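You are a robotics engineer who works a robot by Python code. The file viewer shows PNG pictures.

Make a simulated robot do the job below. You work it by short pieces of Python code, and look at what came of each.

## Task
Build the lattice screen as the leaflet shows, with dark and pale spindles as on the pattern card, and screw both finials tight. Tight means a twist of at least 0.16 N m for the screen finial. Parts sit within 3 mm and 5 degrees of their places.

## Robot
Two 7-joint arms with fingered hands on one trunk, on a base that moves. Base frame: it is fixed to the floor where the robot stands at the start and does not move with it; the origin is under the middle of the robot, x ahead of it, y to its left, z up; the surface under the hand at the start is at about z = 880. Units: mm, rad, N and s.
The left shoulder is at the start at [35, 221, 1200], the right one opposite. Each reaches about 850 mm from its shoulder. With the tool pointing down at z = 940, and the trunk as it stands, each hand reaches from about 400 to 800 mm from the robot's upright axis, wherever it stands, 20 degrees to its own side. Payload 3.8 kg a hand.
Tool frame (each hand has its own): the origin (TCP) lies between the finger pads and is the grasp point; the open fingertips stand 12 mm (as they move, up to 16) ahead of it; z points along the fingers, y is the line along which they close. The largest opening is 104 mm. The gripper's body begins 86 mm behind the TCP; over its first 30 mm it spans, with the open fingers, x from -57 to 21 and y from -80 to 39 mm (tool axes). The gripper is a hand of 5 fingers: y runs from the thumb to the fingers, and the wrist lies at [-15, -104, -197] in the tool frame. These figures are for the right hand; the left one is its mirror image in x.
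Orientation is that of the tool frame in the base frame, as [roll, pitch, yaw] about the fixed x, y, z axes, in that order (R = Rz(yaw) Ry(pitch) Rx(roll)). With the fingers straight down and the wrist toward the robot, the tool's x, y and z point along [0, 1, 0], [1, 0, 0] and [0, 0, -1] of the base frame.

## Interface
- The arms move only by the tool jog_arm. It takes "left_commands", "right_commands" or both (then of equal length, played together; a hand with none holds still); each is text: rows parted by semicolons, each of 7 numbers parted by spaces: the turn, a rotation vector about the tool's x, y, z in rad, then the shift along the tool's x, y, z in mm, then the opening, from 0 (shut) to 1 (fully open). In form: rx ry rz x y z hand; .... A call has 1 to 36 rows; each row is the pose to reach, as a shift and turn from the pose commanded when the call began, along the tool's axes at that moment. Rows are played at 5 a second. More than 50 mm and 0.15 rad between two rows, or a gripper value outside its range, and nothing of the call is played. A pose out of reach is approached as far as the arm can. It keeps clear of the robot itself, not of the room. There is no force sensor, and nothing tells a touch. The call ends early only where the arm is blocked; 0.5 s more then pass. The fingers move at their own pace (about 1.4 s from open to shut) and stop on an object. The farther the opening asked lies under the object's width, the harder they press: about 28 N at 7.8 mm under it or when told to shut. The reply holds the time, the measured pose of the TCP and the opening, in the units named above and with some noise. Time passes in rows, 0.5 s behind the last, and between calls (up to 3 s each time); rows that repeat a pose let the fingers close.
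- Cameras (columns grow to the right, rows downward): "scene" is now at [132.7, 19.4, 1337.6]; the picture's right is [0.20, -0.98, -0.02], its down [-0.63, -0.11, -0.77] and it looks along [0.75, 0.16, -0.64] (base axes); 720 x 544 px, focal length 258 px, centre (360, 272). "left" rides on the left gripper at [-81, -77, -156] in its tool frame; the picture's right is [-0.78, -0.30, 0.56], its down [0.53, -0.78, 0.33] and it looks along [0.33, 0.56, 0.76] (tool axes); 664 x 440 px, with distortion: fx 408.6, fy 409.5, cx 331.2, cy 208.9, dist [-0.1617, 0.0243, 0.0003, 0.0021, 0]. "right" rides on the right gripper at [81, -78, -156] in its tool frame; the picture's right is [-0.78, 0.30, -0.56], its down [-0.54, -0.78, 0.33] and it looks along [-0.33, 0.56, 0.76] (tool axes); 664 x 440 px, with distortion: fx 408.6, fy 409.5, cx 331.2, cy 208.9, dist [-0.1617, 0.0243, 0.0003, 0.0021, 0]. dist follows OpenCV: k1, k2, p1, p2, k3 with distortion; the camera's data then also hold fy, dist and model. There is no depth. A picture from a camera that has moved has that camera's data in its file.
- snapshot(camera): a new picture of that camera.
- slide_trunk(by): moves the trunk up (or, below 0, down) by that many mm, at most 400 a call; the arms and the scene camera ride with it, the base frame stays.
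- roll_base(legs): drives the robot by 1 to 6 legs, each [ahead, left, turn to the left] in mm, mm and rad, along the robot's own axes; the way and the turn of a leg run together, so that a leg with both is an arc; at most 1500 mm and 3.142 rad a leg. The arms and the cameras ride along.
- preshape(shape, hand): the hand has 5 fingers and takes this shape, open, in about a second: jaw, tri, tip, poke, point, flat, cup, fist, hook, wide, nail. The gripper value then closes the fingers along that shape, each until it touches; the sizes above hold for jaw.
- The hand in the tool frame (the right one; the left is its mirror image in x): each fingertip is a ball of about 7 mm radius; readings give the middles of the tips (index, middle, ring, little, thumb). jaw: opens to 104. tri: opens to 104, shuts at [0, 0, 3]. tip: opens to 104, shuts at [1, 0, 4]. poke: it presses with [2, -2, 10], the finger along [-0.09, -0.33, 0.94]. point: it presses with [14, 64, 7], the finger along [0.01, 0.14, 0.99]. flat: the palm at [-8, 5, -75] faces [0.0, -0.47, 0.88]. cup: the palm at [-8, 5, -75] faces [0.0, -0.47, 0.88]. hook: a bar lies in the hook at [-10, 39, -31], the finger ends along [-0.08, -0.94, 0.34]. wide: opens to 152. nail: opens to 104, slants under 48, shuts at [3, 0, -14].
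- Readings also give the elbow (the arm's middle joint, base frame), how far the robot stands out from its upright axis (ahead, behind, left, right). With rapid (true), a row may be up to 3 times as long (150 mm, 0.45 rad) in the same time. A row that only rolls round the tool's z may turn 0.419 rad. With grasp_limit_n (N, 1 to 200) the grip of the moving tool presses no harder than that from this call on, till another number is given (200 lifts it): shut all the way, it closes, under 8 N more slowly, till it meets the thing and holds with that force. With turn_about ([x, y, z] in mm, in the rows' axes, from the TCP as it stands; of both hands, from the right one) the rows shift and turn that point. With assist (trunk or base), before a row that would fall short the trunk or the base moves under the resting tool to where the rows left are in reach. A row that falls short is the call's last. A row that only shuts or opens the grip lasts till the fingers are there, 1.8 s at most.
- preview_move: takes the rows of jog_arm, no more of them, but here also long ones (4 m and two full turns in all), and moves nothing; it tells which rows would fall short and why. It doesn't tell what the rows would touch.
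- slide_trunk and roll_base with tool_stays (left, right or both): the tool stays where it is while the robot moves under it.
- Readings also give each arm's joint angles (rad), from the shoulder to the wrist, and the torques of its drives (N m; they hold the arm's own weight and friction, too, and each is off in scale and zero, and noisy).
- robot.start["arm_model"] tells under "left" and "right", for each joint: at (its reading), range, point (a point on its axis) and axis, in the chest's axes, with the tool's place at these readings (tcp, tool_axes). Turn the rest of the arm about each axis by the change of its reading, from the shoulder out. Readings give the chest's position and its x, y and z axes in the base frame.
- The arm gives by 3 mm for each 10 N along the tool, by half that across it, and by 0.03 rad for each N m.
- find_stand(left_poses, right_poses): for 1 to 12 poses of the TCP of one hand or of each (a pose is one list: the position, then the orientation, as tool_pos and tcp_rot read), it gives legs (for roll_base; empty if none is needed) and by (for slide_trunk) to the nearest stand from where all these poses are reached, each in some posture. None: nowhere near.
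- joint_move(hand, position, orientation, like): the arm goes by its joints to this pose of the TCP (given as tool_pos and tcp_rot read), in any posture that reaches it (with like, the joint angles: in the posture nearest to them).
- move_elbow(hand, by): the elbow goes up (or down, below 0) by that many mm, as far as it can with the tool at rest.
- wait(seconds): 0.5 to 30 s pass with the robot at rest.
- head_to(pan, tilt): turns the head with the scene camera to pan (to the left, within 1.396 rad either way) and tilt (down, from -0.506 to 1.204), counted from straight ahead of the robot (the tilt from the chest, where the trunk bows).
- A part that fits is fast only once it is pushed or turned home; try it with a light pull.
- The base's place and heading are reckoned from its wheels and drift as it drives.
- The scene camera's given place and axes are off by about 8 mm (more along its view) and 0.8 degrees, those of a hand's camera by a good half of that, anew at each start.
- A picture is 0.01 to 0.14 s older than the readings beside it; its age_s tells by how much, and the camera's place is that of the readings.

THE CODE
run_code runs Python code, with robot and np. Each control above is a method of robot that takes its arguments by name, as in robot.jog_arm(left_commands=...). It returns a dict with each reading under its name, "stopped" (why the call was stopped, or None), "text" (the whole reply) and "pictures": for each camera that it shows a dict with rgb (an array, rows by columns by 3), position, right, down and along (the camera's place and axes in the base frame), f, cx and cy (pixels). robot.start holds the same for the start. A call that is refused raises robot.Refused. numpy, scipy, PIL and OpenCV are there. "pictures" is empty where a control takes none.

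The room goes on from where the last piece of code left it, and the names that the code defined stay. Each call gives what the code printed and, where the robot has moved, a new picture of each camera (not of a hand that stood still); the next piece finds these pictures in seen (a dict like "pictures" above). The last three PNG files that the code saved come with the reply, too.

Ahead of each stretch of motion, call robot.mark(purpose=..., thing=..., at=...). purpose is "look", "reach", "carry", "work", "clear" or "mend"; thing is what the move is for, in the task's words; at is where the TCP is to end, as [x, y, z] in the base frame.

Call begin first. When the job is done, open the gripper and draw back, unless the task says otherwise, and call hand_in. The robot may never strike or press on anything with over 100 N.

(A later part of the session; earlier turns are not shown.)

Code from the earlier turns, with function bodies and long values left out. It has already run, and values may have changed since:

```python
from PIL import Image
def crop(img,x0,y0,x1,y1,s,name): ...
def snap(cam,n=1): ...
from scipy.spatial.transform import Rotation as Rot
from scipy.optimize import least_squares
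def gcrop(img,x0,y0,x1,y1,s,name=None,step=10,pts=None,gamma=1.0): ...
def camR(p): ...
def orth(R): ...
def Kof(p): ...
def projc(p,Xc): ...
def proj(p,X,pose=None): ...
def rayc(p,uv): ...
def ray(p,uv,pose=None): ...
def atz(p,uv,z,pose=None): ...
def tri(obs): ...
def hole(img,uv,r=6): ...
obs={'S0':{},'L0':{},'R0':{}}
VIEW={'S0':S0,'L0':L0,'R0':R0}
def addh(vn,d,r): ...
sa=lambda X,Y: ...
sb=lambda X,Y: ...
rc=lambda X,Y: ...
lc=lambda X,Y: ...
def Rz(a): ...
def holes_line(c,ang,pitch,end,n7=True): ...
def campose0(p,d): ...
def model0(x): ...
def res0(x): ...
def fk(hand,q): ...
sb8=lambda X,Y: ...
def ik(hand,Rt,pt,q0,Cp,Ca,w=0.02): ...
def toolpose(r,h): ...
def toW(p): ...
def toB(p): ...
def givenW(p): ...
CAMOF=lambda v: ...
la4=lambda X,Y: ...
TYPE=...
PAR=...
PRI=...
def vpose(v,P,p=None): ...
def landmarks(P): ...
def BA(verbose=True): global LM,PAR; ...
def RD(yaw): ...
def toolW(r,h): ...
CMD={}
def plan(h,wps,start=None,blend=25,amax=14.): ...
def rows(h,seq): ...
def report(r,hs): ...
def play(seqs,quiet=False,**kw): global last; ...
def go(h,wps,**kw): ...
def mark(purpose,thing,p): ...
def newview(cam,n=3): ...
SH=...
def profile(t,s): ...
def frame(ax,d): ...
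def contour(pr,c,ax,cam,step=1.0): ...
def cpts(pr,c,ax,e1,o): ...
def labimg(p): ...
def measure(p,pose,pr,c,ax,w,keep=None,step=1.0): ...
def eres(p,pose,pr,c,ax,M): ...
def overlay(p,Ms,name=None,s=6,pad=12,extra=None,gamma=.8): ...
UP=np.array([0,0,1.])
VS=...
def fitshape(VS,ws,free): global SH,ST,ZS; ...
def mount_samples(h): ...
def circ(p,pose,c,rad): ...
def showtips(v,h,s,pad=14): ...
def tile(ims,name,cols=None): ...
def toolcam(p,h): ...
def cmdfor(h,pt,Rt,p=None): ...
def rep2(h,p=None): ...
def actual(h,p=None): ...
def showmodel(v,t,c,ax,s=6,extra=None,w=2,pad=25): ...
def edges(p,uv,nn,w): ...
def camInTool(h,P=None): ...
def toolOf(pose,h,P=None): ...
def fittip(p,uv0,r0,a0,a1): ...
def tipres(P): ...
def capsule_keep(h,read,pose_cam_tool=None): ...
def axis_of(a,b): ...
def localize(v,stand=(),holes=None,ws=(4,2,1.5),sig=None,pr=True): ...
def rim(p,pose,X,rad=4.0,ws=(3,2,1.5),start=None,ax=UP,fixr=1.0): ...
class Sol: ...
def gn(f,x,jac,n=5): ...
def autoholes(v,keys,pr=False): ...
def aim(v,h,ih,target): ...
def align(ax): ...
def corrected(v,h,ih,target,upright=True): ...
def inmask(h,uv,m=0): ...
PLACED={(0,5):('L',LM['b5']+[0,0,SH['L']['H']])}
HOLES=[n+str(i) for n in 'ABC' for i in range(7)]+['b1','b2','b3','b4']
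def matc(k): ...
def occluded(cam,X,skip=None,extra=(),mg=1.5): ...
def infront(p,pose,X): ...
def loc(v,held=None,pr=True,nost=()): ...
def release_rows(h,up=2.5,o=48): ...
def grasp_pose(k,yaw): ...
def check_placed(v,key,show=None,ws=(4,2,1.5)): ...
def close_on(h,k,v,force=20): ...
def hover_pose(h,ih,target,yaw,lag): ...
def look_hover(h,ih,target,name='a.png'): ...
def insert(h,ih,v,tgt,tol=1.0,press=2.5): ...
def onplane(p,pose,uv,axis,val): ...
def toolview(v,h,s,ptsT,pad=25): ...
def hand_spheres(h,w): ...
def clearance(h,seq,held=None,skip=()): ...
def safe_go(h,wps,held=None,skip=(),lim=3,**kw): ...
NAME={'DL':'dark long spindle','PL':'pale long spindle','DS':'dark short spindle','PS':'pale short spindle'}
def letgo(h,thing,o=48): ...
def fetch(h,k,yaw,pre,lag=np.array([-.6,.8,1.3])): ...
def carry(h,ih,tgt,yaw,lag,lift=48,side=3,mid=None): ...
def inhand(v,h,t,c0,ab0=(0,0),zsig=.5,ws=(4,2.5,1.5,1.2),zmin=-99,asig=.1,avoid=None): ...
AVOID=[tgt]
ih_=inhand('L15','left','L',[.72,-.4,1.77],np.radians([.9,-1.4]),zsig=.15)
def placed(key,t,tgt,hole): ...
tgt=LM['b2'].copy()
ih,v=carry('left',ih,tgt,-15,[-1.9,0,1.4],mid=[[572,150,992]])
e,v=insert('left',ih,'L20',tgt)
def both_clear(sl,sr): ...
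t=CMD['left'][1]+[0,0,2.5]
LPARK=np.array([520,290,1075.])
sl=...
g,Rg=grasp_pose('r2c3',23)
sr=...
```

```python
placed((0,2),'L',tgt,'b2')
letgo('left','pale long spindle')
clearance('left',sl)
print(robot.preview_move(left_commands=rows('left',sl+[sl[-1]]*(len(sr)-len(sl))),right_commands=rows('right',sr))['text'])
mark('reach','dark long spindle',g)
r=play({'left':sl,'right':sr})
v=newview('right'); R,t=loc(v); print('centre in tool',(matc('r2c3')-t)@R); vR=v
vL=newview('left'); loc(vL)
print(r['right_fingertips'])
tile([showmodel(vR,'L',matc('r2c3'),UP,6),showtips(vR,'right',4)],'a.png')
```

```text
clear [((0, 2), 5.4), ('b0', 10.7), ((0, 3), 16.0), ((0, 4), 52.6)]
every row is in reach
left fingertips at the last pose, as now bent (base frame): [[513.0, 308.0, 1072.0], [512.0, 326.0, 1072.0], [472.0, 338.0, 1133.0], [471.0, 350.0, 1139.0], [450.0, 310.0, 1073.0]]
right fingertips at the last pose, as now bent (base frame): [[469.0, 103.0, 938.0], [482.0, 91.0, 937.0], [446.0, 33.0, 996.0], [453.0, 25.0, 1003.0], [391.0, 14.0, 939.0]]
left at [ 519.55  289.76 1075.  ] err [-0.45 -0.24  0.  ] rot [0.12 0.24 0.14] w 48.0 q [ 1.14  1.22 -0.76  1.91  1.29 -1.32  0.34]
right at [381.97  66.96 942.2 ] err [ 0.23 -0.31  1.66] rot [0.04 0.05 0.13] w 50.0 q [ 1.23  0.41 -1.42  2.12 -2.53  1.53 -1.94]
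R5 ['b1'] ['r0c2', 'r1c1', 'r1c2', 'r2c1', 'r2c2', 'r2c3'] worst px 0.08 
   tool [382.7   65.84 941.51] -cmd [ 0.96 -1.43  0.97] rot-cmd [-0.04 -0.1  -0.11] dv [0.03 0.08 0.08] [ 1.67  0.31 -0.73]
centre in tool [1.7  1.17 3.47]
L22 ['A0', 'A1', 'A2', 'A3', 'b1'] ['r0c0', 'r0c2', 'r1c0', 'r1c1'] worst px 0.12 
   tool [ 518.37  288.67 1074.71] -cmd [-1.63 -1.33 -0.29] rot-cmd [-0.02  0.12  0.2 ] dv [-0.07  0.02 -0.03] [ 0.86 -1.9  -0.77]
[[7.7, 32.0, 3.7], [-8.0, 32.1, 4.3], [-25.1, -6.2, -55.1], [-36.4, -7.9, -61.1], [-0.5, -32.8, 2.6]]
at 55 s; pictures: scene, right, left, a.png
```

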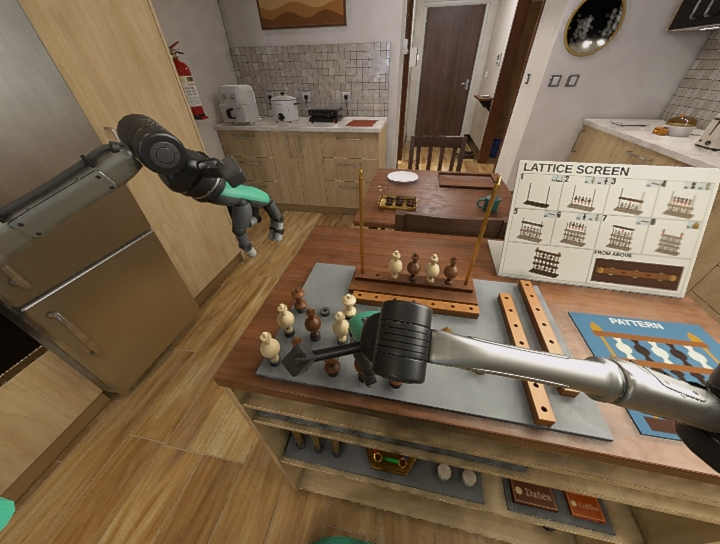

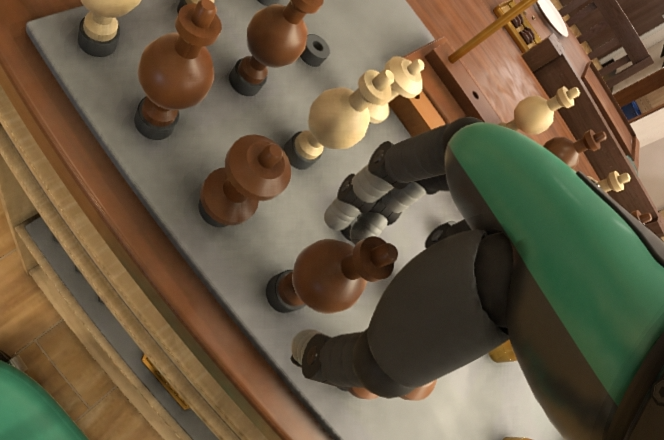

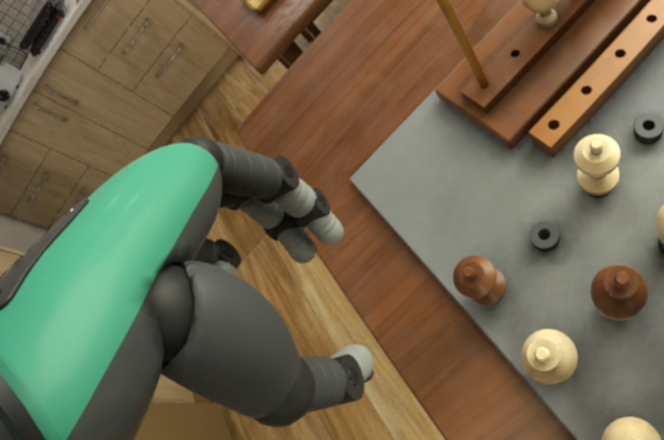

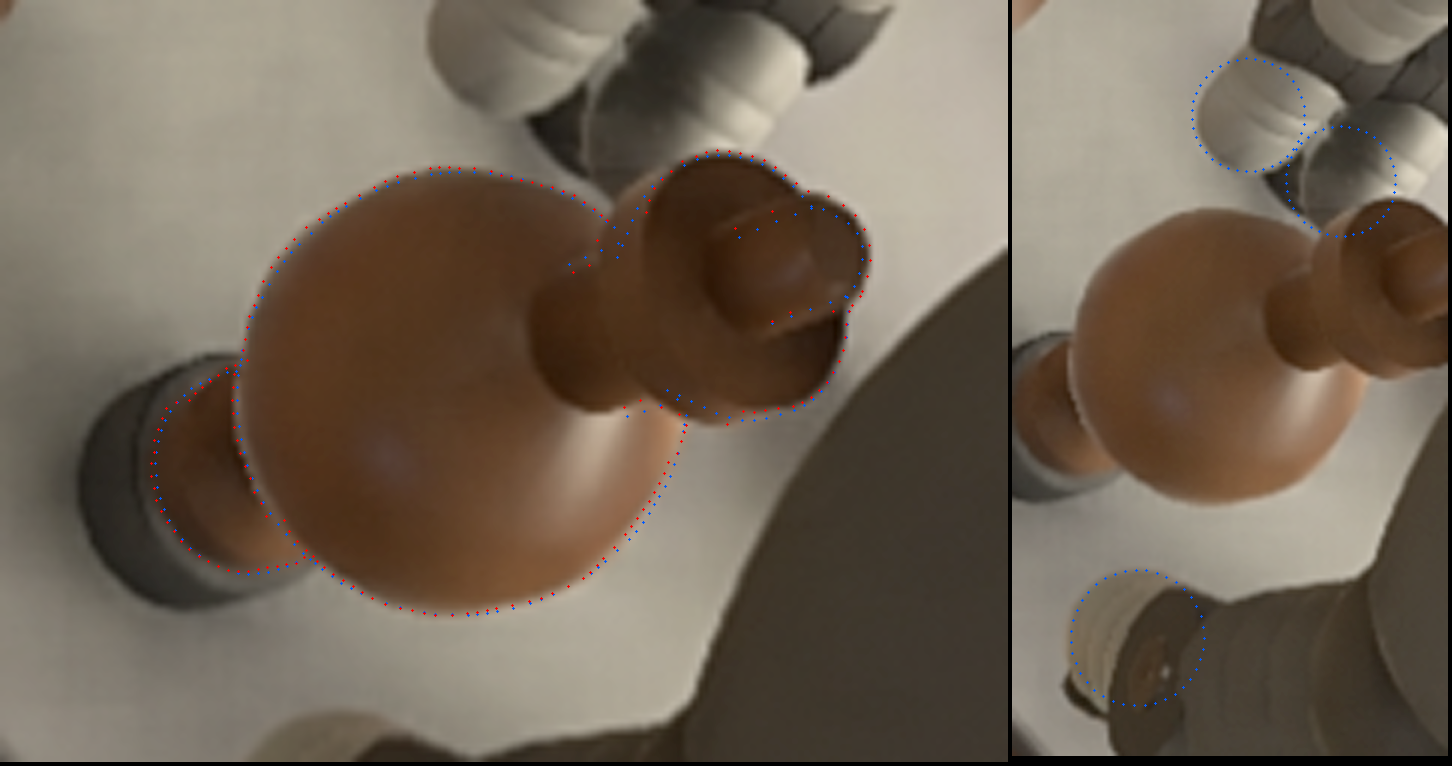

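```python
def remeasure(vs,w):
    for v in vs:
        pose=vpose(v,PAR); sc=v[0]=='S'; MS[v]=[]; h=CAMOF(v)
        for k in VS[v]:
            t=TYPE[k][1]; H=SH[t]['H']
            M=measure(VIEW[v],pose,profile(t,SH[t]),matc(k),UP,w*(.6 if sc else 1),lambda X,uv,z:(z>-H-.1)&(True if sc else ~inmask(h,uv)&~occluded(pose[1],X,k)),3.5 if sc else 2.)
            if len(M['m'])>4: MS[v].append((k,M))
for v in ('L9','L11','L12','L13','L14','L16','L17','L19','L21','L6','L7'):
    obs.pop(v,None)
VS.update({'R5':['r0c2','r1c1','r1c2','r2c1','r2c2','r2c3'],'L22':['r0c0','r0c2','r1c0','r1c1'],'L18':['r0c2','r1c1','r1c2']})
remeasure(['R5','L22','L18'],1.5)
keepPAR={k:PAR.pop(k) for k in list(PAR) if k[0]=='v' and k[1:] not in obs}
for k in keepPAR: PRI.pop(k,None)
BA()
for key in PLACED: PLACED[key]=('L',LM['b%d'%key[1]]+[0,0,SH['L']['H']])
R,t=toolOf(vpose('R5',PAR),'right'); print('centre in tool',(matc('r2c3')-t)@R)
ih,v=close_on('right','r2c3','R5',force=16)
tgt=LM['b1'].copy(); AVOID[0]=tgt
ih,v=carry('right',ih,tgt,23,[-1.5,-.5,1.3],lift=56,side=0,mid=[[450,64,1000]])
vL=newview('left'); loc(vL)
```

```text
cost 390.1 5324 {'L': {'a': 16.99, 'c': 18.36, 'rn': 5.66, 'zn': 26.64, 'rc': 8.9, 'H': 34.79, 'hb': 1.96, 'rp': 2.95, 'lp': 9.19, 'ch': 1.0}, 'S': {'a': 14.96, 'zb': 17.44, 'hb': 0.19, 'rn': 6.9, 'zn': 11.05, 'rc': 8.85, 'H': 26.3, 'rp': 2.95, 'lp': 9.19, 'ch': 1.0}}
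mS [0.95 0.03 0.15] [-0.73 -7.17  0.47] sd [0.13 0.15 0.14] [1.14 1.01 1.18]
mL [-0.06  0.24 -0.3 ] [ 0.04 -3.44  6.2 ] sd [0.08 0.08 0.09] [0.45 0.46 0.94]
mR [ 0.26 -0.14  0.07] [-1.93  3.94  2.78] sd [0.11 0.1  0.12] [0.5  0.55 0.89]
odo [-1.51  3.23 -0.  ] sd [0.78 0.96 0.  ] 
pe [43.95 39.93] sd [0.07 0.07] 
z [ 910.04  920.1  1181.63  901.81  959.96] sd [1.02 1.02 0.89 1.04 1.  ] 
A [577.88 -13.7   -1.57] sd [0.65 0.49 0.  ] -90.12
B [ 499.64 -226.34   -3.15] sd [0.77 0.59 0.  ] -180.24
C [ 556.77 -284.97   -3.16] sd [0.87 0.66 0.  ] -181.01
b [647.78  -6.87  -1.57] sd [0.72 0.54 0.  ] -90.15
S0 rms 0.42 dv [-0.    0.02  0.01] [-0.18 -0.38 -0.27]
L0 rms 0.35 dv [ 0.05 -0.01  0.06] [-0.4   0.34  0.92]
R0 rms 0.45 dv [-0.09 -0.04 -0.08] [0.54 0.86 0.12]
S1 rms 0.35 dv [ 0.07 -0.02  0.  ] [0.16 0.2  0.28]
L1 rms 0.36 dv [ 0.03  0.07 -0.01] [-0.85 -0.02 -0.11]
R1 rms 0.51 dv [-0.07  0.09 -0.05] [ 0.97  1.42 -0.11]
L2 rms 0.55 dv [-0.01 -0.06  0.  ] [-0.31  0.24  0.2 ]
L3 rms 0.38 dv [-0.05  0.01  0.02] [-1.04  1.32 -0.19]
L4 rms 0.33 dv [-0.01 -0.11 -0.06] [-0.48 -0.56  0.44]
L5 rms 0.23 dv [-0.05  0.03 -0.04] [0.43 0.83 0.9 ]
L8 rms 0.21 dv [-0.04  0.06 -0.06] [ 0.28 -0.2  -0.21]
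L10 rms 0.51 dv [-0.02 -0.01  0.09] [0.08 0.28 0.05]
L15 rms 0.19 dv [-0.05 -0.03 -0.02] [-0.11  0.35  0.21]
L18 rms 0.39 dv [ 0.02 -0.03 -0.04] [ 0.53 -0.12 -0.77]
L20 rms 0.34 dv [-0.07  0.1   0.02] [ 1.14  0.47 -0.37]
R5 rms 0.43 dv [0.04 0.08 0.05] [ 0.44  0.12 -0.16]
L22 rms 0.3 dv [-0.01  0.   -0.01] [ 0.04 -1.18 -0.5 ]
centre in tool [1.56 1.51 3.87]
right at [381.21  67.79 939.3 ] err [ 0.07 -0.93  0.14] rot [0.04 0.05 0.13] w 30.0 q [ 1.23  0.41 -1.42  2.12 -2.53  1.52 -1.93]
R6 ['b1'] ['r0c2', 'r1c1', 'r1c2', 'r2c1', 'r2c2'] worst px 0.05 
   tool [382.07  67.38 938.99] -cmd [ 0.93 -1.34 -0.17] rot-cmd [ 0.05 -0.22 -0.11] dv [-0.    0.11  0.1 ] [ 0.44  0.01 -0.38]
standing centre in tool [0.78 1.64 2.39]
R6 in hand c [-0.34  1.94  2.39] tilt [-1.94  1.91] tip [ 1.14  0.48 46.32] med 0.18 n 104 sd [0.24 0.19]
clear [('b0', 2.3), ((0, 2), 12.0), ('r2c2', 21.9), ('r2c4', 26.8)]
Traceback (most recent call last):
  File "code43", line 20, in <module>
    ih,v=carry('right',ih,tgt,23,[-1.5,-.5,1.3],lift=56,side=0,mid=[[450,64,1000]])
         ~~~~~^^^^^^^^^^^^^^^^^^^^^^^^^^^^^^^^^^^^^^^^^^^^^^^^^^^^^^^^^^^^^^^^^^^^^
  File "code37", line 55, in carry
    safe_go(h,w,held=ih)
    ~~~~~~~^^^^^^^^^^^^^
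  File "code37", line 42, in safe_go
    if clearance(h,seq,held,skip)<lim: raise RuntimeError('too close')
                                       ^^^^^^^^^^^^^^^^^^^^^^^^^^^^^^^
RuntimeError: too close
at 57 s; pictures: scene, right
```

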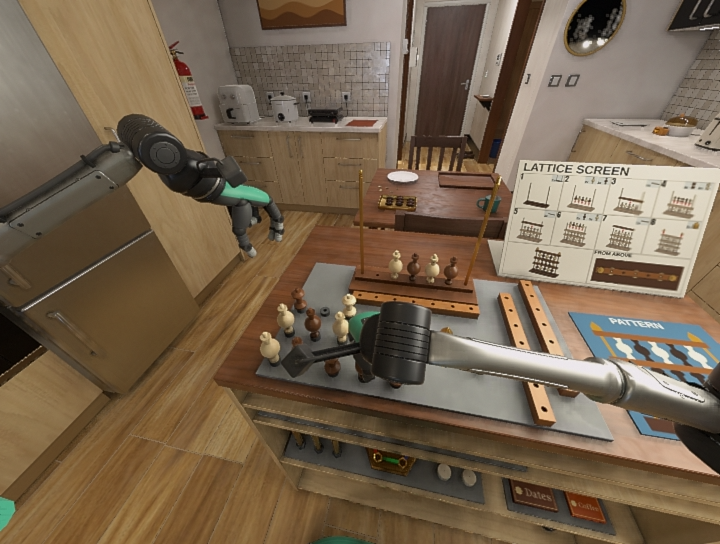

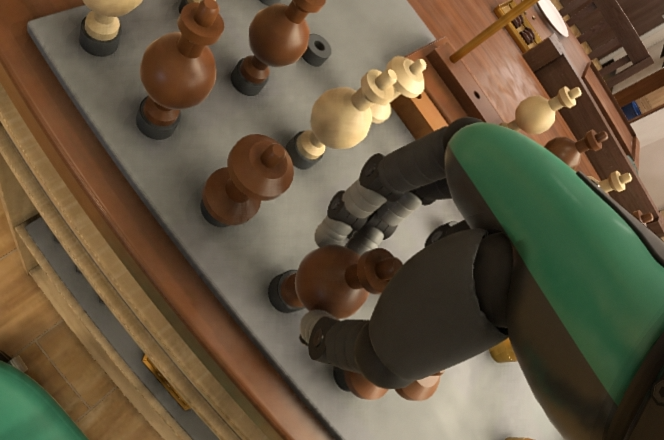

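```python
tc=CMD['right'][1]
for yaw in (15,19,23):
  for sd_ in (-8,-16):
    hov,Rh=hover_pose('right',ih,tgt+[0,0,3],yaw,np.array([-1.5,-.5,1.3]))
    w=[(tc+[0,0,14],None,None,7),(tc+[0,0,56],None,None,25),([450,64,1000],None,None,38),(hov+[-55,sd_,26],Rh,None,38),(hov+[0,-2,20],None,None,25),(hov,None,None,10),(hov-[0,0,12],None,48,10)]
    print(yaw,sd_,end=' '); clearance('right',plan('right',w),ih)
```

```text
15 -8 clear [((0, 2), 2.3), ('b0', 7.5), ('r2c2', 21.9), ('r2c4', 26.7)]
15 -16 clear [((0, 2), 2.3), ('b0', 8.3), ('r2c2', 21.9), ('r2c4', 26.7)]
19 -8 clear [((0, 2), 3.9), ('b0', 6.4), ('r2c2', 21.9), ('r2c4', 26.7)]
19 -16 clear [((0, 2), 3.9), ('b0', 6.9), ('r2c2', 21.9), ('r2c4', 26.7)]
23 -8 clear [('b0', 5.5), ((0, 2), 5.8), ('r2c2', 21.9), ('r2c4', 26.7)]
23 -16 clear [('b0', 5.6), ((0, 2), 5.8), ('r2c2', 21.9), ('r2c4', 26.7)]
at 57 s; pictures: none, as the robot has not moved
```

```python
def carry(h,ih,tgt,yaw,lag,lift=48,side=(6,3),mid=None):
    hov,Rh=hover_pose(h,ih,tgt+[0,0,3],yaw,np.array(lag)); tc=CMD[h][1]
    w=[(tc+[0,0,14],None,None,7),(tc+[0,0,lift],None,None,25)]+[(m,None,None,38) for m in (mid or [])]+[(hov+[-55,side[0],26],Rh,None,38),(hov+[0,side[1],20],None,None,25),(hov,None,None,10)]
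    seq=plan(h,w)
    if clearance(h,seq,ih)<3: raise RuntimeError('too close')
    pv=robot.preview_move(**{h+'_commands':rows(h,seq)})['text']
    if 'every row is in reach' not in pv: print(pv); raise RuntimeError('reach')
    mark('carry',NAME[TYPE[ih['k']]],hov-[0,0,12]); play({h:seq})
    k=ih['k']; ih,v=look_hover(h,ih,tgt); ih['k']=k
    return ih,v
ih,v=carry('right',ih,tgt,23,[-1,-1,1.3],lift=56,side=(-12,-2),mid=[[450,64,1000]])
vL=newview('left'); loc(vL)
R,t=toolOf(vpose(v,PAR),'right'); c=R@ih['c']+t; ax=R@ih['ax']
showm=showmodel(vL,'L',c,ax,10,pad=15); Image.fromarray(showm).save('b.png')
```

```text
clear [('b0', 4.9), ((0, 2), 12.5), ('r2c2', 21.9), ('r2c4', 26.8)]
right at [645.76  84.17 969.7 ] err [-1.23  2.53  1.61] rot [-0.29 -0.08  0.22] w 26.9 q [ 1.44  0.03 -1.3   0.98 -2.28  1.08 -2.59]
R7 ['A0', 'A1'] ['r0c2'] worst px 0.05 
   tool [647.24  82.39 968.59] -cmd [0.26 0.75 0.5 ] rot-cmd [-0.34 -0.02  0.18] dv [-0.14 -0.04  0.  ] [-0.22  0.57  0.13]
R7 in hand c [-0.3   1.17  2.39] tilt [-2.37 -1.03] tip [ 1.52  1.96 46.32] med 0.21 n 159 sd [0.23 0.25]
peg tip - hole [2.48 2.41 2.23] lean deg [-2.54 -1.21] tool-cmd [0.26 0.75 0.5 ]
L23 ['A0', 'A1', 'A2', 'A3', 'b1'] ['r0c0', 'r0c2', 'r1c0', 'r1c1'] worst px 0.08 
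   tool [ 518.66  289.61 1074.71] -cmd [-1.34 -0.39 -0.29] rot-cmd [-0.01  0.02  0.14] dv [ 0.03 -0.05  0.  ] [ 0.26 -1.15 -0.56]
at 61 s; pictures: scene, right, a.png, b.png
```

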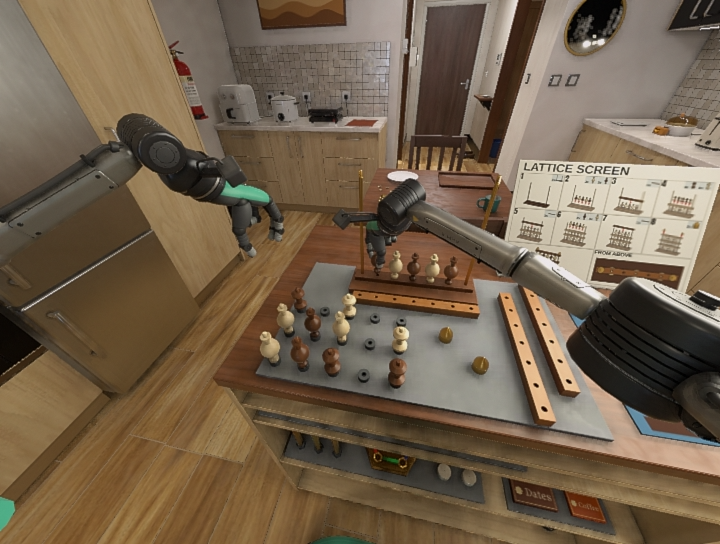

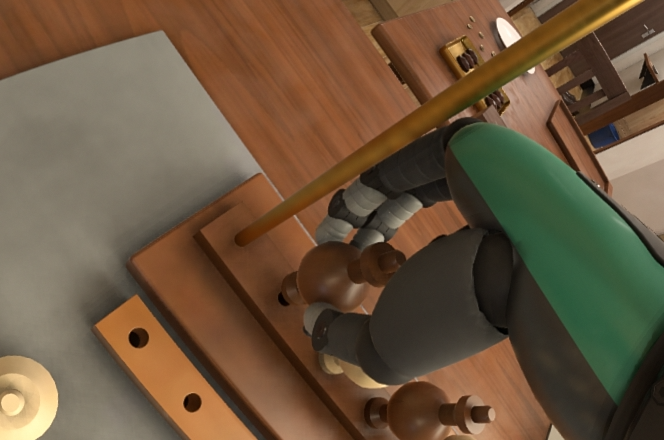

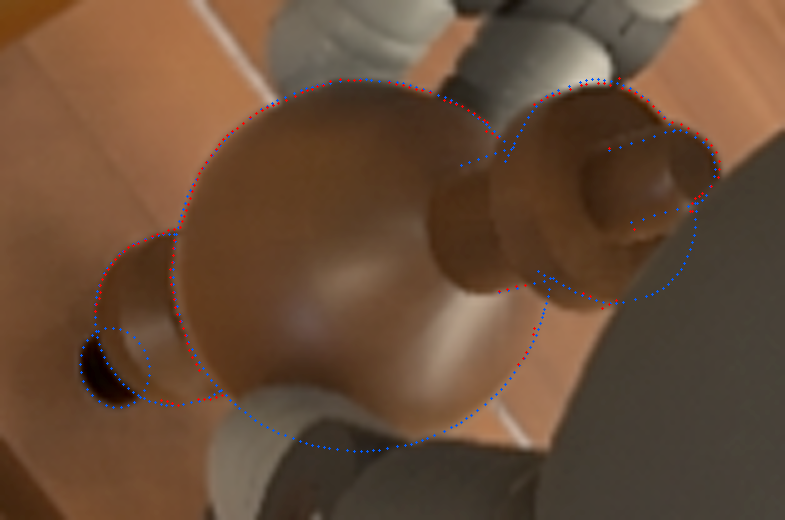

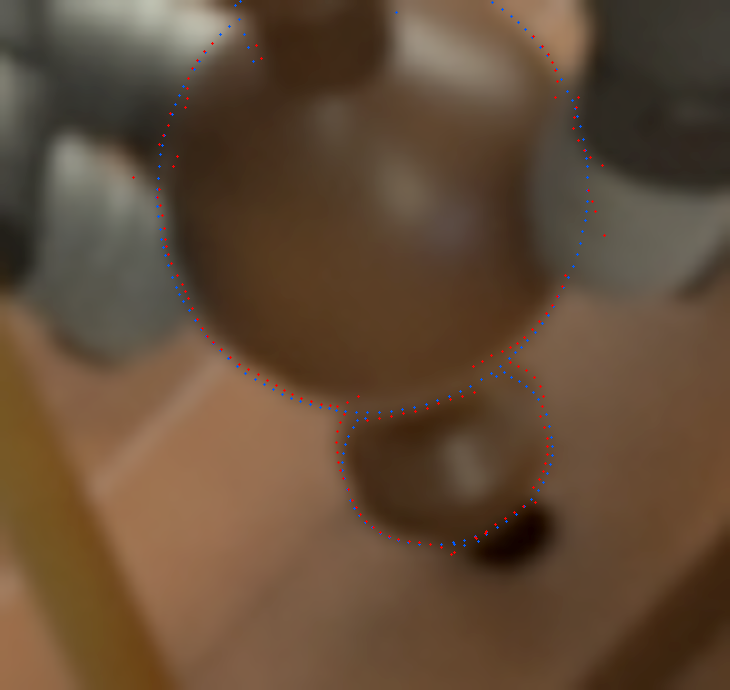

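```python
pc,Rc=corrected(v,'right',ih,tgt+[0,0,2.2]); clearance('right',[(pc,Rc,0),(pc-[0,0,11],Rc,48/104)],ih)
e,v=insert('right',ih,v,tgt)
```

```text
clear [('b0', 5.2), ((0, 2), 7.4), ((0, 3), 40.4), ((0, 4), 82.3)]
peg tip - hole [2.48 2.41 2.23] lean deg [-2.54 -1.21] tool-cmd [0.26 0.75 0.5 ]
R8 in hand c [-0.26  1.12  2.39] tilt [-2.45 -0.87] tip [ 1.62  1.79 46.32] med 0.2 n 153 sd [0.26 0.27]
peg tip - hole [-0.82  0.28  2.93] lean deg [-0.06 -0.23] tool-cmd [-0.55  0.84  1.23]
R9 ['A0', 'A1'] ['r0c2'] worst px 0.03 
   tool [646.9   80.72 956.73] -cmd [-0.52  0.6   3.18] rot-cmd [ 0.26 -0.45  0.22] dv [-0.06  0.    0.06] [-0.55 -0.24 -0.12]
R9 in hand c [-0.7   1.51  2.37] tilt [-2.62 -0.41] tip [ 1.31  1.82 46.31] med 0.19 n 181 sd [0.22 0.21]
peg tip - hole [ 0.35 -0.21 -9.71] lean deg [ 0.29 -0.35] tool-cmd [-0.52  0.6   3.18]
at 62 s; pictures: scene, right, a.png
```

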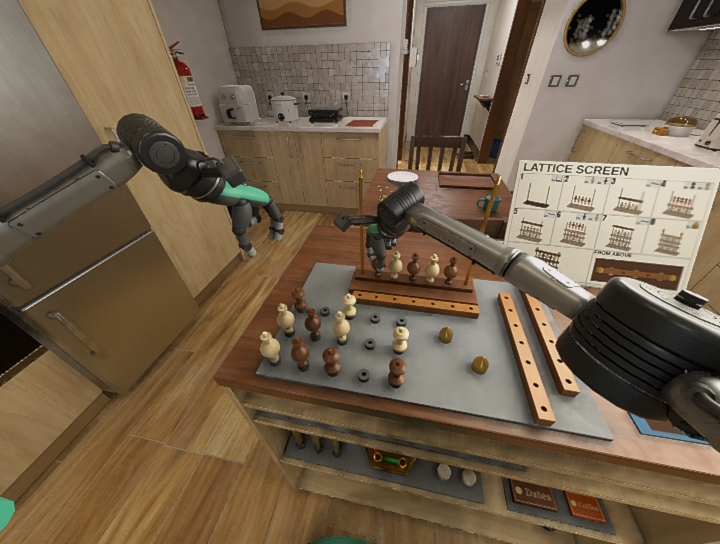

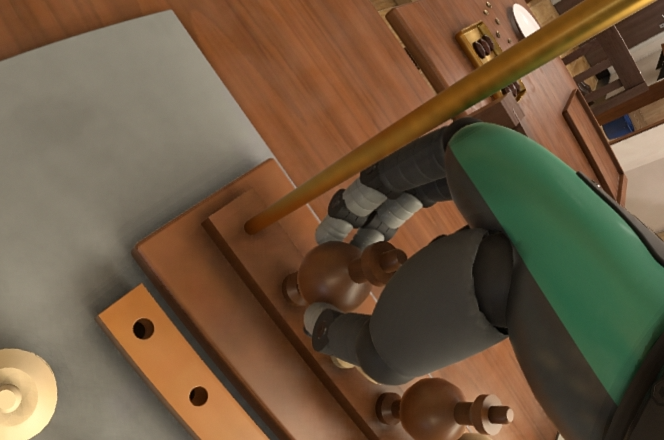

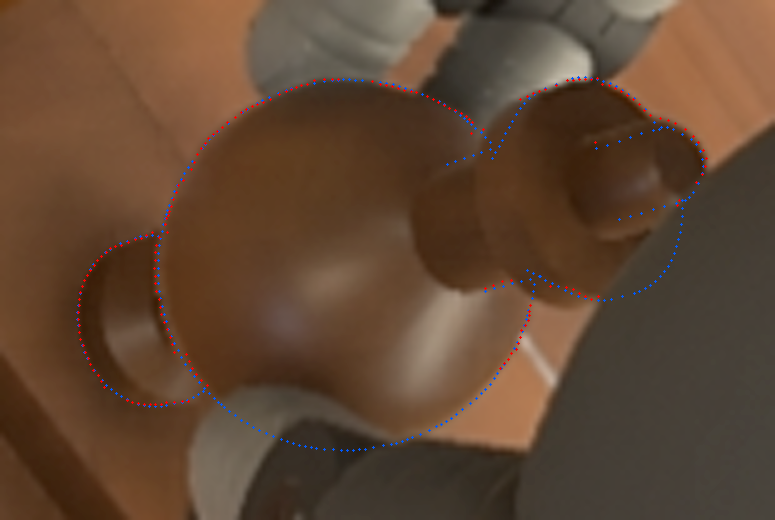

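```python
placed((0,1),'L',tgt,'b1')
gcrop(VIEW['R9']['rgb'],80,150,300,440,5,'a.png',gamma=.7)
gcrop(VIEW['L5']['rgb'],400,110,664,440,4,'b.png',gamma=.7)
gcrop(VIEW['L22']['rgb'],420,0,664,180,6,'c.png',gamma=.7)
```

```text
at 62 s; pictures: a.png, b.png, c.png
```

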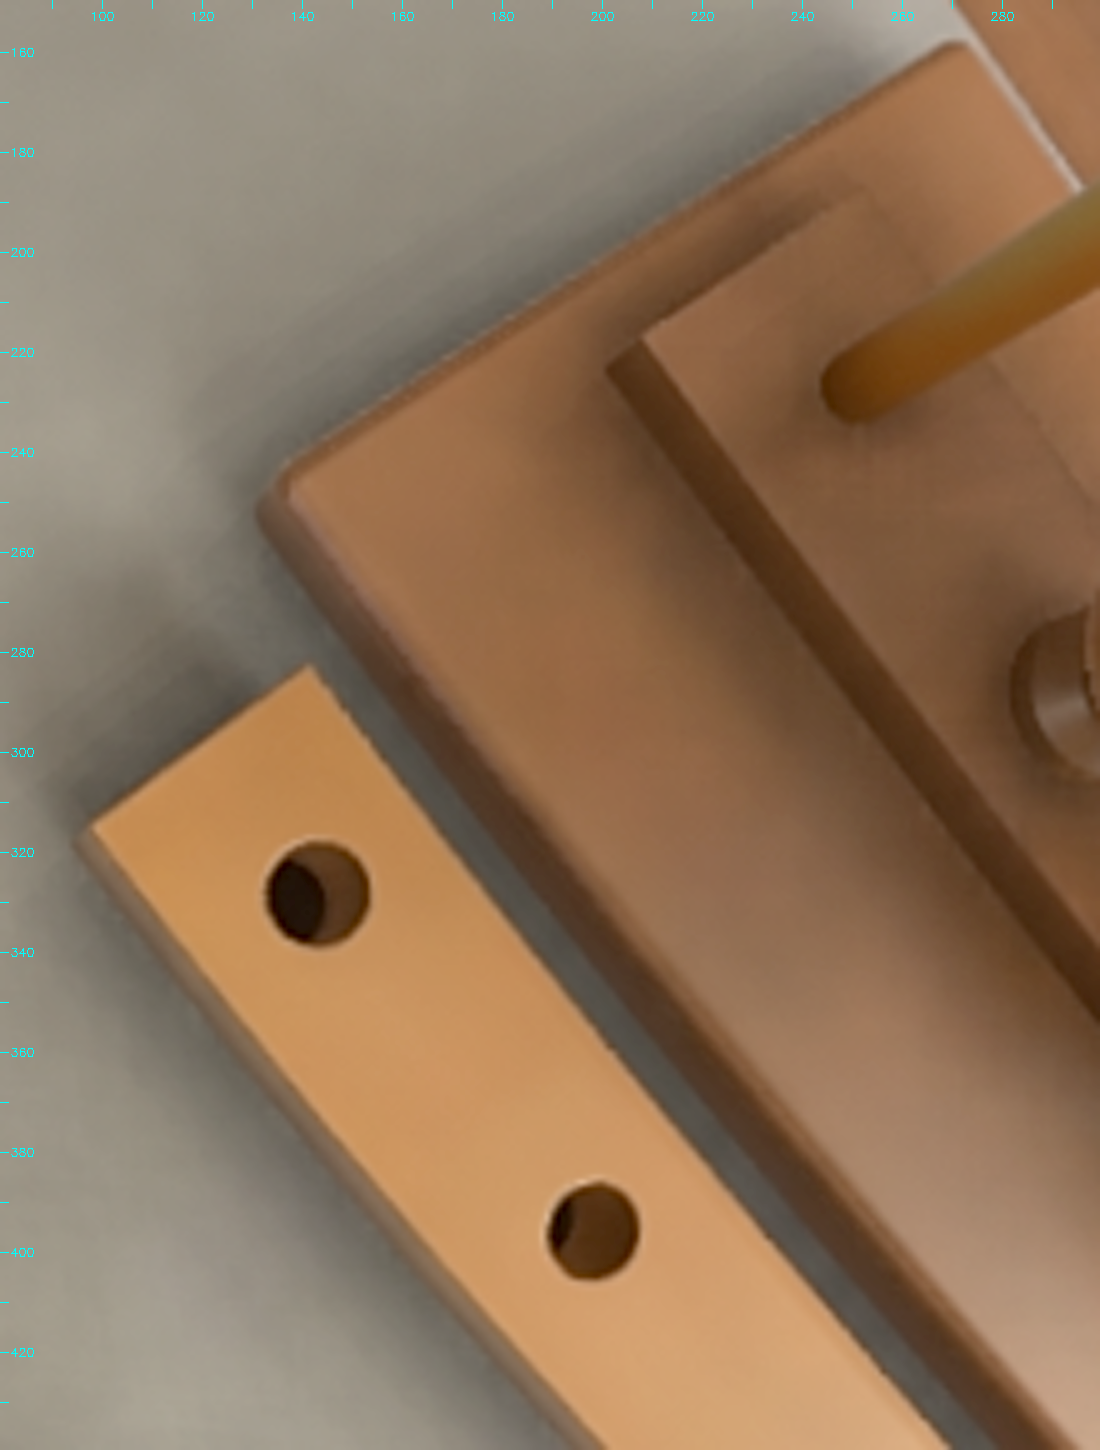

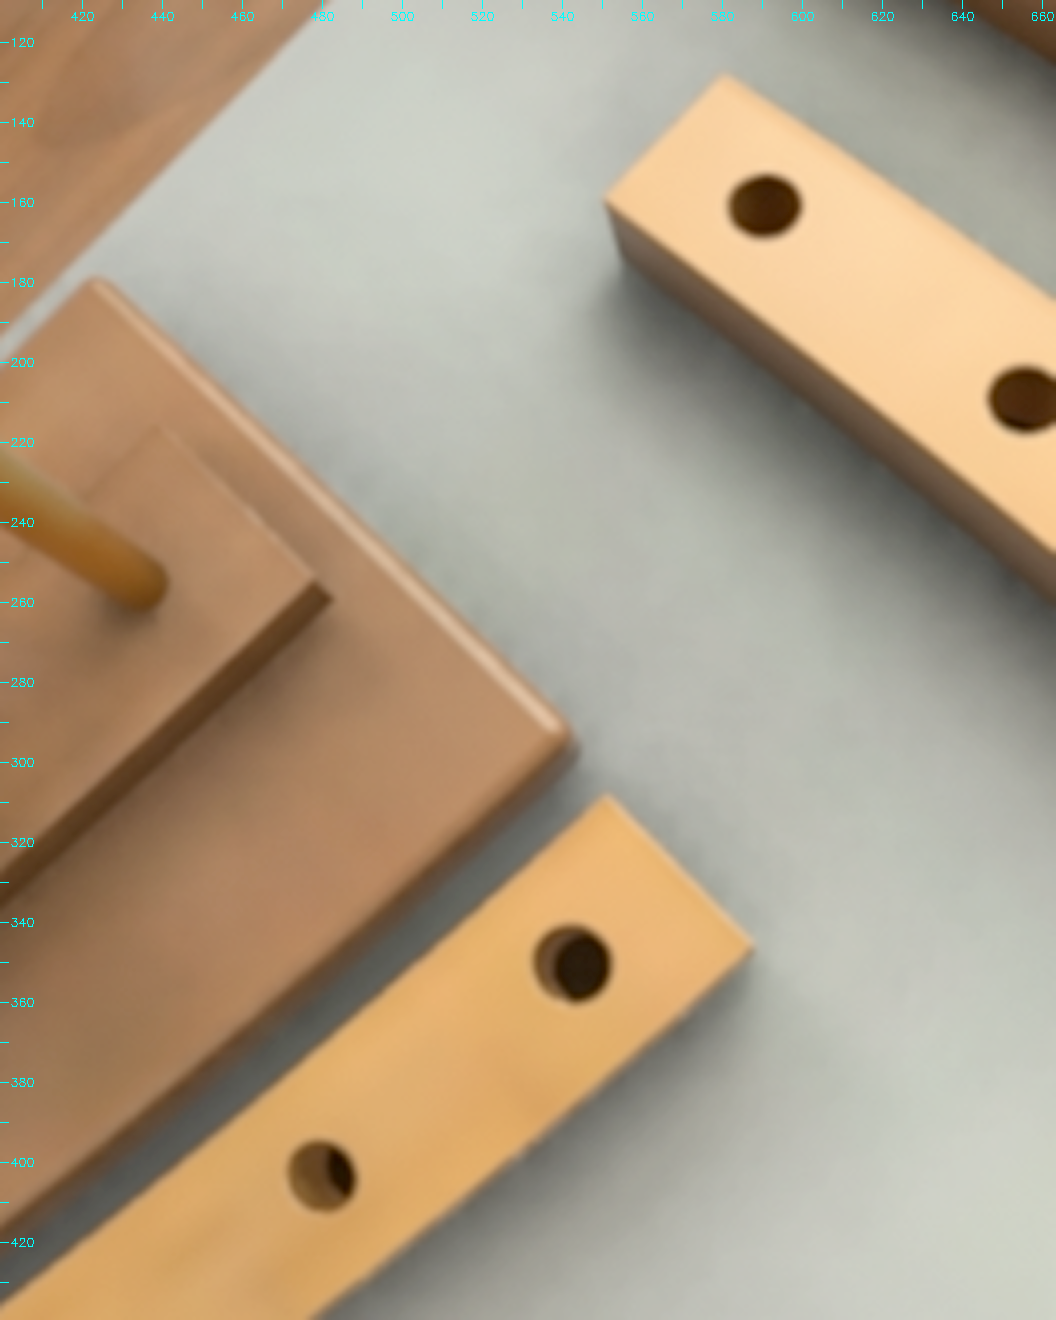

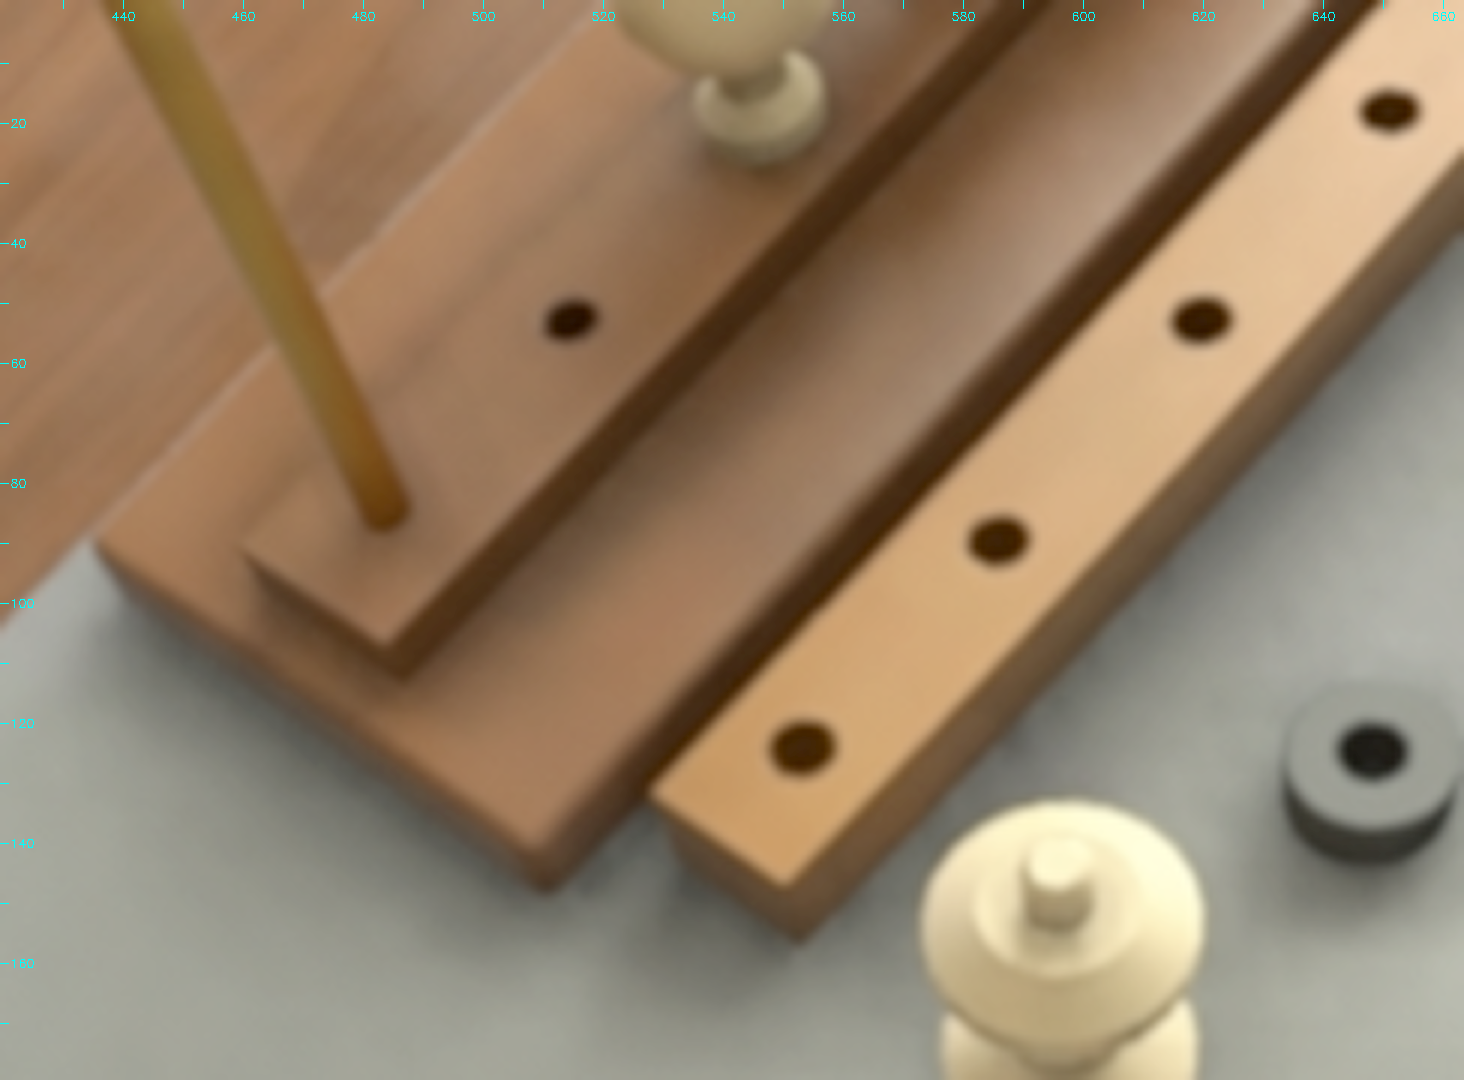

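```python
a5=lambda X,Y:np.array([80+X/5-.5,150+Y/5-.5]); b4_=lambda X,Y:np.array([400+X/4-.5,110+Y/4-.5]); c6=lambda X,Y:np.array([420+X/6-.5,Y/6-.5])
P9=vpose('R9',PAR);P5=vpose('L5',PAR);P22=vpose('L22',PAR); zr=PAR['z'][0]
print('A left corners',atz(VIEW['R9'],[a5(310,664),a5(90,828)],zr,P9)-LM['A0'])
print('A right corners',atz(VIEW['L5'],[b4_(607,795),b4_(754,946)],zr,P5)-LM['A6'])
print('B corners',atz(VIEW['L5'],[b4_(606,200),b4_(727,73)],zr,P5)-LM['B0'])
def height(v,ps,top,uv):
    s=least_squares(lambda z:proj(VIEW[v],np.r_[top[:2],z],ps)[0]-uv,[top[2]-15]); return top[2]-s.x[0],s.fun
cB=atz(VIEW['L5'],[b4_(606,200)],zr,P5)[0]; print('rail h',height('L5',P5,cB,b4_(624,264)))
cA=atz(VIEW['L22'],[c6(787,887)],zr,P22)[0]; print('rail h',height('L22',P22,cA,c6(798,945)))
print('plate top corner',tri([(VIEW['R9'],a5(285,490),P9),(VIEW['L22'],c6(540,858),P22)]))
print('plate back corner',tri([(VIEW['R9'],a5(955,45),P9),(VIEW['L22'],c6(95,543),P22)]))
print('ridge corner',tri([(VIEW['R9'],a5(641,339),P9),(VIEW['L22'],c6(388,646),P22)]))
print('ridge foot',tri([(VIEW['R9'],a5(606,372),P9),(VIEW['L22'],c6(402,682),P22)]))
for z in (892,900,904): print(z,'plate silhouette',atz(VIEW['R9'],[a5(255,513),a5(1030,1440)],z,P9)[:,0]-LM['A0'][0],atz(VIEW['L5'],[b4_(580,752),b4_(0,1232)],z,P5)[:,0]-LM['A6'][0])
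```

```text
A left corners [[ 12.02  16.99   0.  ]
 [-11.99  16.89   0.  ]]
A right corners [[ 11.75 -16.78   0.  ]
 [-12.03 -16.68   0.  ]]
B corners [[ 16.43  11.74   0.  ]
 [ 16.5  -12.16   0.  ]]
rail h (np.float64(21.61151552066201), array([-0.12,  0.03]))
rail h (np.float64(17.375498353279568), array([ 0.63, -0.16]))
plate top corner (array([599.76, 145.98, 902.45]), [array([-0.4,  0.9]), array([-0.5, -0.1])])
plate back corner (array([695.1 , 146.7 , 907.56]), [array([ 0.2, -0.2]), array([0.2, 0.1])])
ridge corner (array([632.33, 137.76, 919.22]), [array([-0.2,  0.3]), array([-0.2, -0.1])])
ridge foot (array([632.63, 137.75, 908.52]), [array([ 0.3, -0.6]), array([0.4, 0.1])])
892 plate silhouette [21.16 23.41] [20.98 23.32]
900 plate silhouette [18.99 21.16] [19.5  21.76]
904 plate silhouette [17.9  20.03] [18.76 20.98]
at 62 s; pictures: none, as the robot has not moved
```

```python
RGZ=5.7   # TCP this far under the rail's top
def rail_grasp(n):
    cx,cy,a=PAR[n]; yaw=np.degrees(a)+90
    return np.array([cx,cy,PAR['z'][0]-RGZ]),RD(yaw),yaw
g,Rg,yw=rail_grasp('B'); print(g,yw)
letgo('right','dark long spindle'); t=CMD['right'][1]
seq=plan('right',[(t+[0,0,68],None,None,25),([585,40,1035],RD(12),None,40),(g+[0,15,75],Rg,44,46),(g+[0,0,45],None,None,30),(g+[0,0,1],None,None,15)])
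print(len(seq)); assert clearance('right',seq)>3
pv=robot.preview_move(right_commands=rows('right',seq))['text']; print(pv); assert 'every row' in pv
mark('reach','first rail',g)
r=play({'right':seq})
v=newview('right'); R,t=loc(v); print('rail middle in tool',(LM['B3']-t)@R, 'axis',(LM['B0']-LM['B6'])@R/256)
```

```text
[ 499.64 -226.34  904.34] -90.23777088586723
24
clear [('b0', 6.7), ((0, 1), 7.5), ((0, 2), 8.8), ('b6', 24.2)]
every row is in reach
right fingertips at the last pose, as now bent (base frame): [[669.0, -201.0, 902.0], [653.0, -207.0, 902.0], [624.0, -178.0, 963.0], [613.0, -182.0, 969.0], [638.0, -145.0, 903.0]]
right at [ 499.2 -225.9  907.7] err [-0.44  0.44  2.36] rot [-0.38  0.06  0.32] w 44.5 q [ 1.78  0.58 -1.99  1.62 -1.83  1.77 -0.55]
R10 ['A6', 'B0', 'B1', 'B2', 'C2', 'C3'] [] worst px 0.17 
   tool [ 498.53 -226.4   907.97] -cmd [-1.12 -0.06  2.63] rot-cmd [-0.44  0.3   0.25] dv [-0.12  0.18 -0.11] [ 0.93 -0.19 -0.09]
rail middle in tool [ 1.11 -0.04 -2.08] axis [ 1.    0.   -0.01]
at 69 s; pictures: scene, right
```

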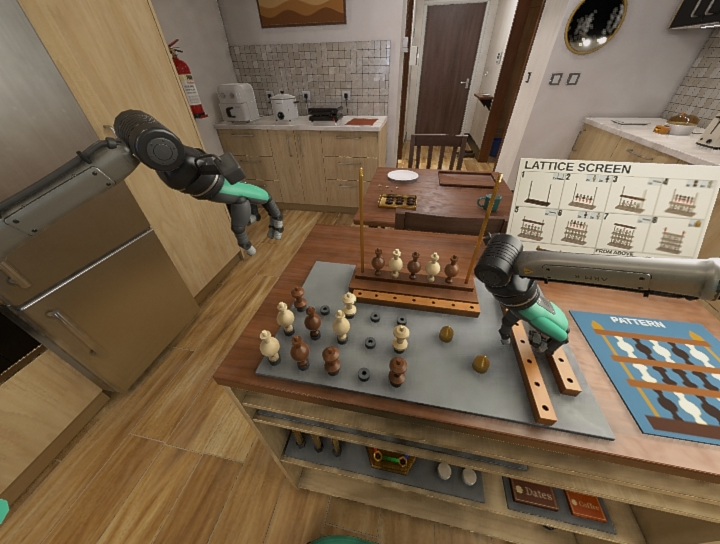

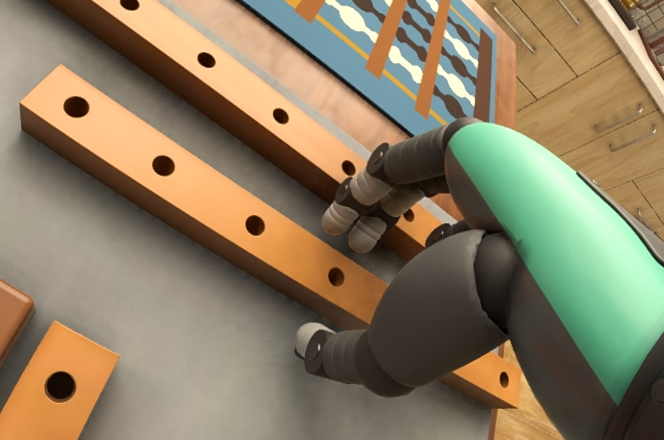

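```python
def rail_holes(): 
    p_,e_=PAR['pe']; return np.c_[[2*p_+e_,2*p_,p_,0,-p_,-2*p_,-2*p_-e_],np.zeros(7),np.zeros(7)]
RW2,RH=12.0,20.0
def rail_pose(x): return Rot.from_rotvec(x[3:6]).as_matrix(),x[:3]
def rail_inhand(v,x0,holes=(0,1,2,3,6),ws=(3,2,1.5),name=None,edges_=True,first=True):
    """rail in the right tool's frame: origin at the middle of its top, x toward the camera's end, z down"""
    p=VIEW[v]; cp=camInTool('right'); x=np.array(x0,float); Hs=rail_holes(); ob={}; Ms=[]
    for i in holes:
        R,t=rail_pose(x); X=R@Hs[i]+t; uv=proj(p,X,cp)[0]; rp=4.5*409/np.linalg.norm(X-cp[1])
        c=hole(p['rgb'],uv,int(round(rp+5)))[0] if first and i!=6 else uv
        if i==6:
            xs=least_squares(lambda y:np.r_[np.concatenate([proj(p,rail_pose(y)[0]@Hs[k]+y[:3],cp)[0]-ob[k] for k in ob])/.15,(y-x)/np.r_[2,2,2,.02,.02,.02]],x).x if len(ob)>2 else x
            x=xs; R,t=rail_pose(x); X=R@Hs[i]+t; c=hole(p['rgb'],proj(p,X,cp)[0],9)[0]
        c,rad,e,M=rim(p,cp,X,rad=4.72 if i in(0,6) else 4.38,start=c,ws=(2.5,1.5,1.2),ax=R[:,2],fixr=5); ob[i]=c; Ms.append(M)
    L2=Hs[0,0]+16.9; xs_=np.r_[np.arange(12,L2-2,3.),np.arange(-L2+3,-L2+25,3.)]; n=len(xs_); ys=np.arange(-10,11,2.5)
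    E=np.r_[np.c_[xs_,[-RW2]*n,[0]*n],np.c_[xs_,[RW2]*n,[0]*n],np.c_[xs_,[-RW2]*n,[RH]*n],np.c_[[L2]*len(ys),ys,0*ys]]; T=np.r_[np.tile([1.,0,0],(3*n,1)),np.tile([0,1.,0],(len(ys),1))]
    E0,T0=E,T
    for w in (0,)+(tuple(ws) if edges_ else ()):
        if w:
            R,t=rail_pose(x); uv=proj(p,E0@R.T+t,cp); tg=proj(p,(E0+.1*T0)@R.T+t,cp)-uv; nn=np.c_[tg[:,1],-tg[:,0]]; nn/=np.linalg.norm(nn,axis=1,keepdims=True)
            off,g=edges(p,uv,nn,w); k=(g>1.5)&(~inmask('right',uv)|((E0[:,0]<0)&(uv[:,0]>480)&(uv[:,0]<520)&(uv[:,1]>365))); m=(uv+nn*off[:,None])[k]; nn=nn[k]; E=E0[k]
        def f(y):
            R,t=rail_pose(y); r=[np.concatenate([proj(p,R@Hs[i]+t,cp)[0]-ob[i] for i in ob])/.12,(y-x0)/np.r_[4,4,3,.05,.05,.05]]
            if w:
                e=((proj(p,E@R.T+t,cp)-m)*nn).sum(1); r.append(np.sign(e)*np.sqrt(np.log1p((e/.4)**2))*.7)
            return np.concatenate(r)
        s=least_squares(f,x,x_scale=np.r_[1,1,1,.01,.01,.01],loss='soft_l1',f_scale=3); x=s.x
    sd=np.sqrt(np.diag(np.linalg.inv(s.jac.T@s.jac)))
    print(v,'rail in hand',x[:3],np.degrees(x[3:]),'sd',sd[:3],np.degrees(sd[3:]),'hole err',(s.fun[:2*len(ob)]*.12).round(2))
    if name: overlay(p,Ms+([dict(uv=uv[k],m=m)] if edges_ else []),name,3,pad=10)
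    return x
R,t=toolOf(vpose('R10',PAR),'right'); Rc,tc=CMD['right']; pn=tc+(g-t)+[0,0,.3]
r=play({'right':[(pn,Rc,40/104),(pn,Rc,34/104),(pn,Rc,0)]},grasp_limit_n=25); print(r['right_fingertips'])
v=newview('right'); xr=rail_inhand(v,[0,0,-5.7,0,0,0],name='a.png')
HOLES=[k for k in HOLES if k[0]!='B']; R,t=loc(v); print('top of rail z',(R@xr[:3]+t), np.degrees(Rot.from_matrix(R@rail_pose(xr)[0]@Rg.T).as_rotvec()))
```

```text
right at [ 501.15 -226.12  902.4 ] err [0.4  0.17 0.39] rot [-0.15  0.11  0.32] w 21.9 q [ 1.77  0.58 -1.99  1.61 -1.83  1.76 -0.55]
[[8.7, 17.8, 2.5], [-9.0, 18.4, 2.8], [-24.8, -6.9, -61.4], [-36.0, -7.0, -66.7], [-0.1, -15.4, 1.5]]
R11 rail in hand [ 0.2   1.65 -7.11] [1.3  0.19 0.43] sd [0.03 0.04 0.05] [0.16 0.03 0.02] hole err [ 0.19  0.04  0.04 -0.09 -0.08 -0.08 -0.   -0.05  0.04 -0.08]
R11 ['A6', 'C2', 'C3'] [] worst px 0.1 
   tool [ 499.91 -226.96  902.77] -cmd [-0.85 -0.68  0.76] rot-cmd [-0.21  0.25  0.24] dv [-0.03  0.13 -0.08] [1.1  0.64 0.23]
top of rail z [ 500.14 -228.59  909.88] [ 1.09  0.06 -0.2 ]
at 71 s; pictures: scene, right, a.png
```

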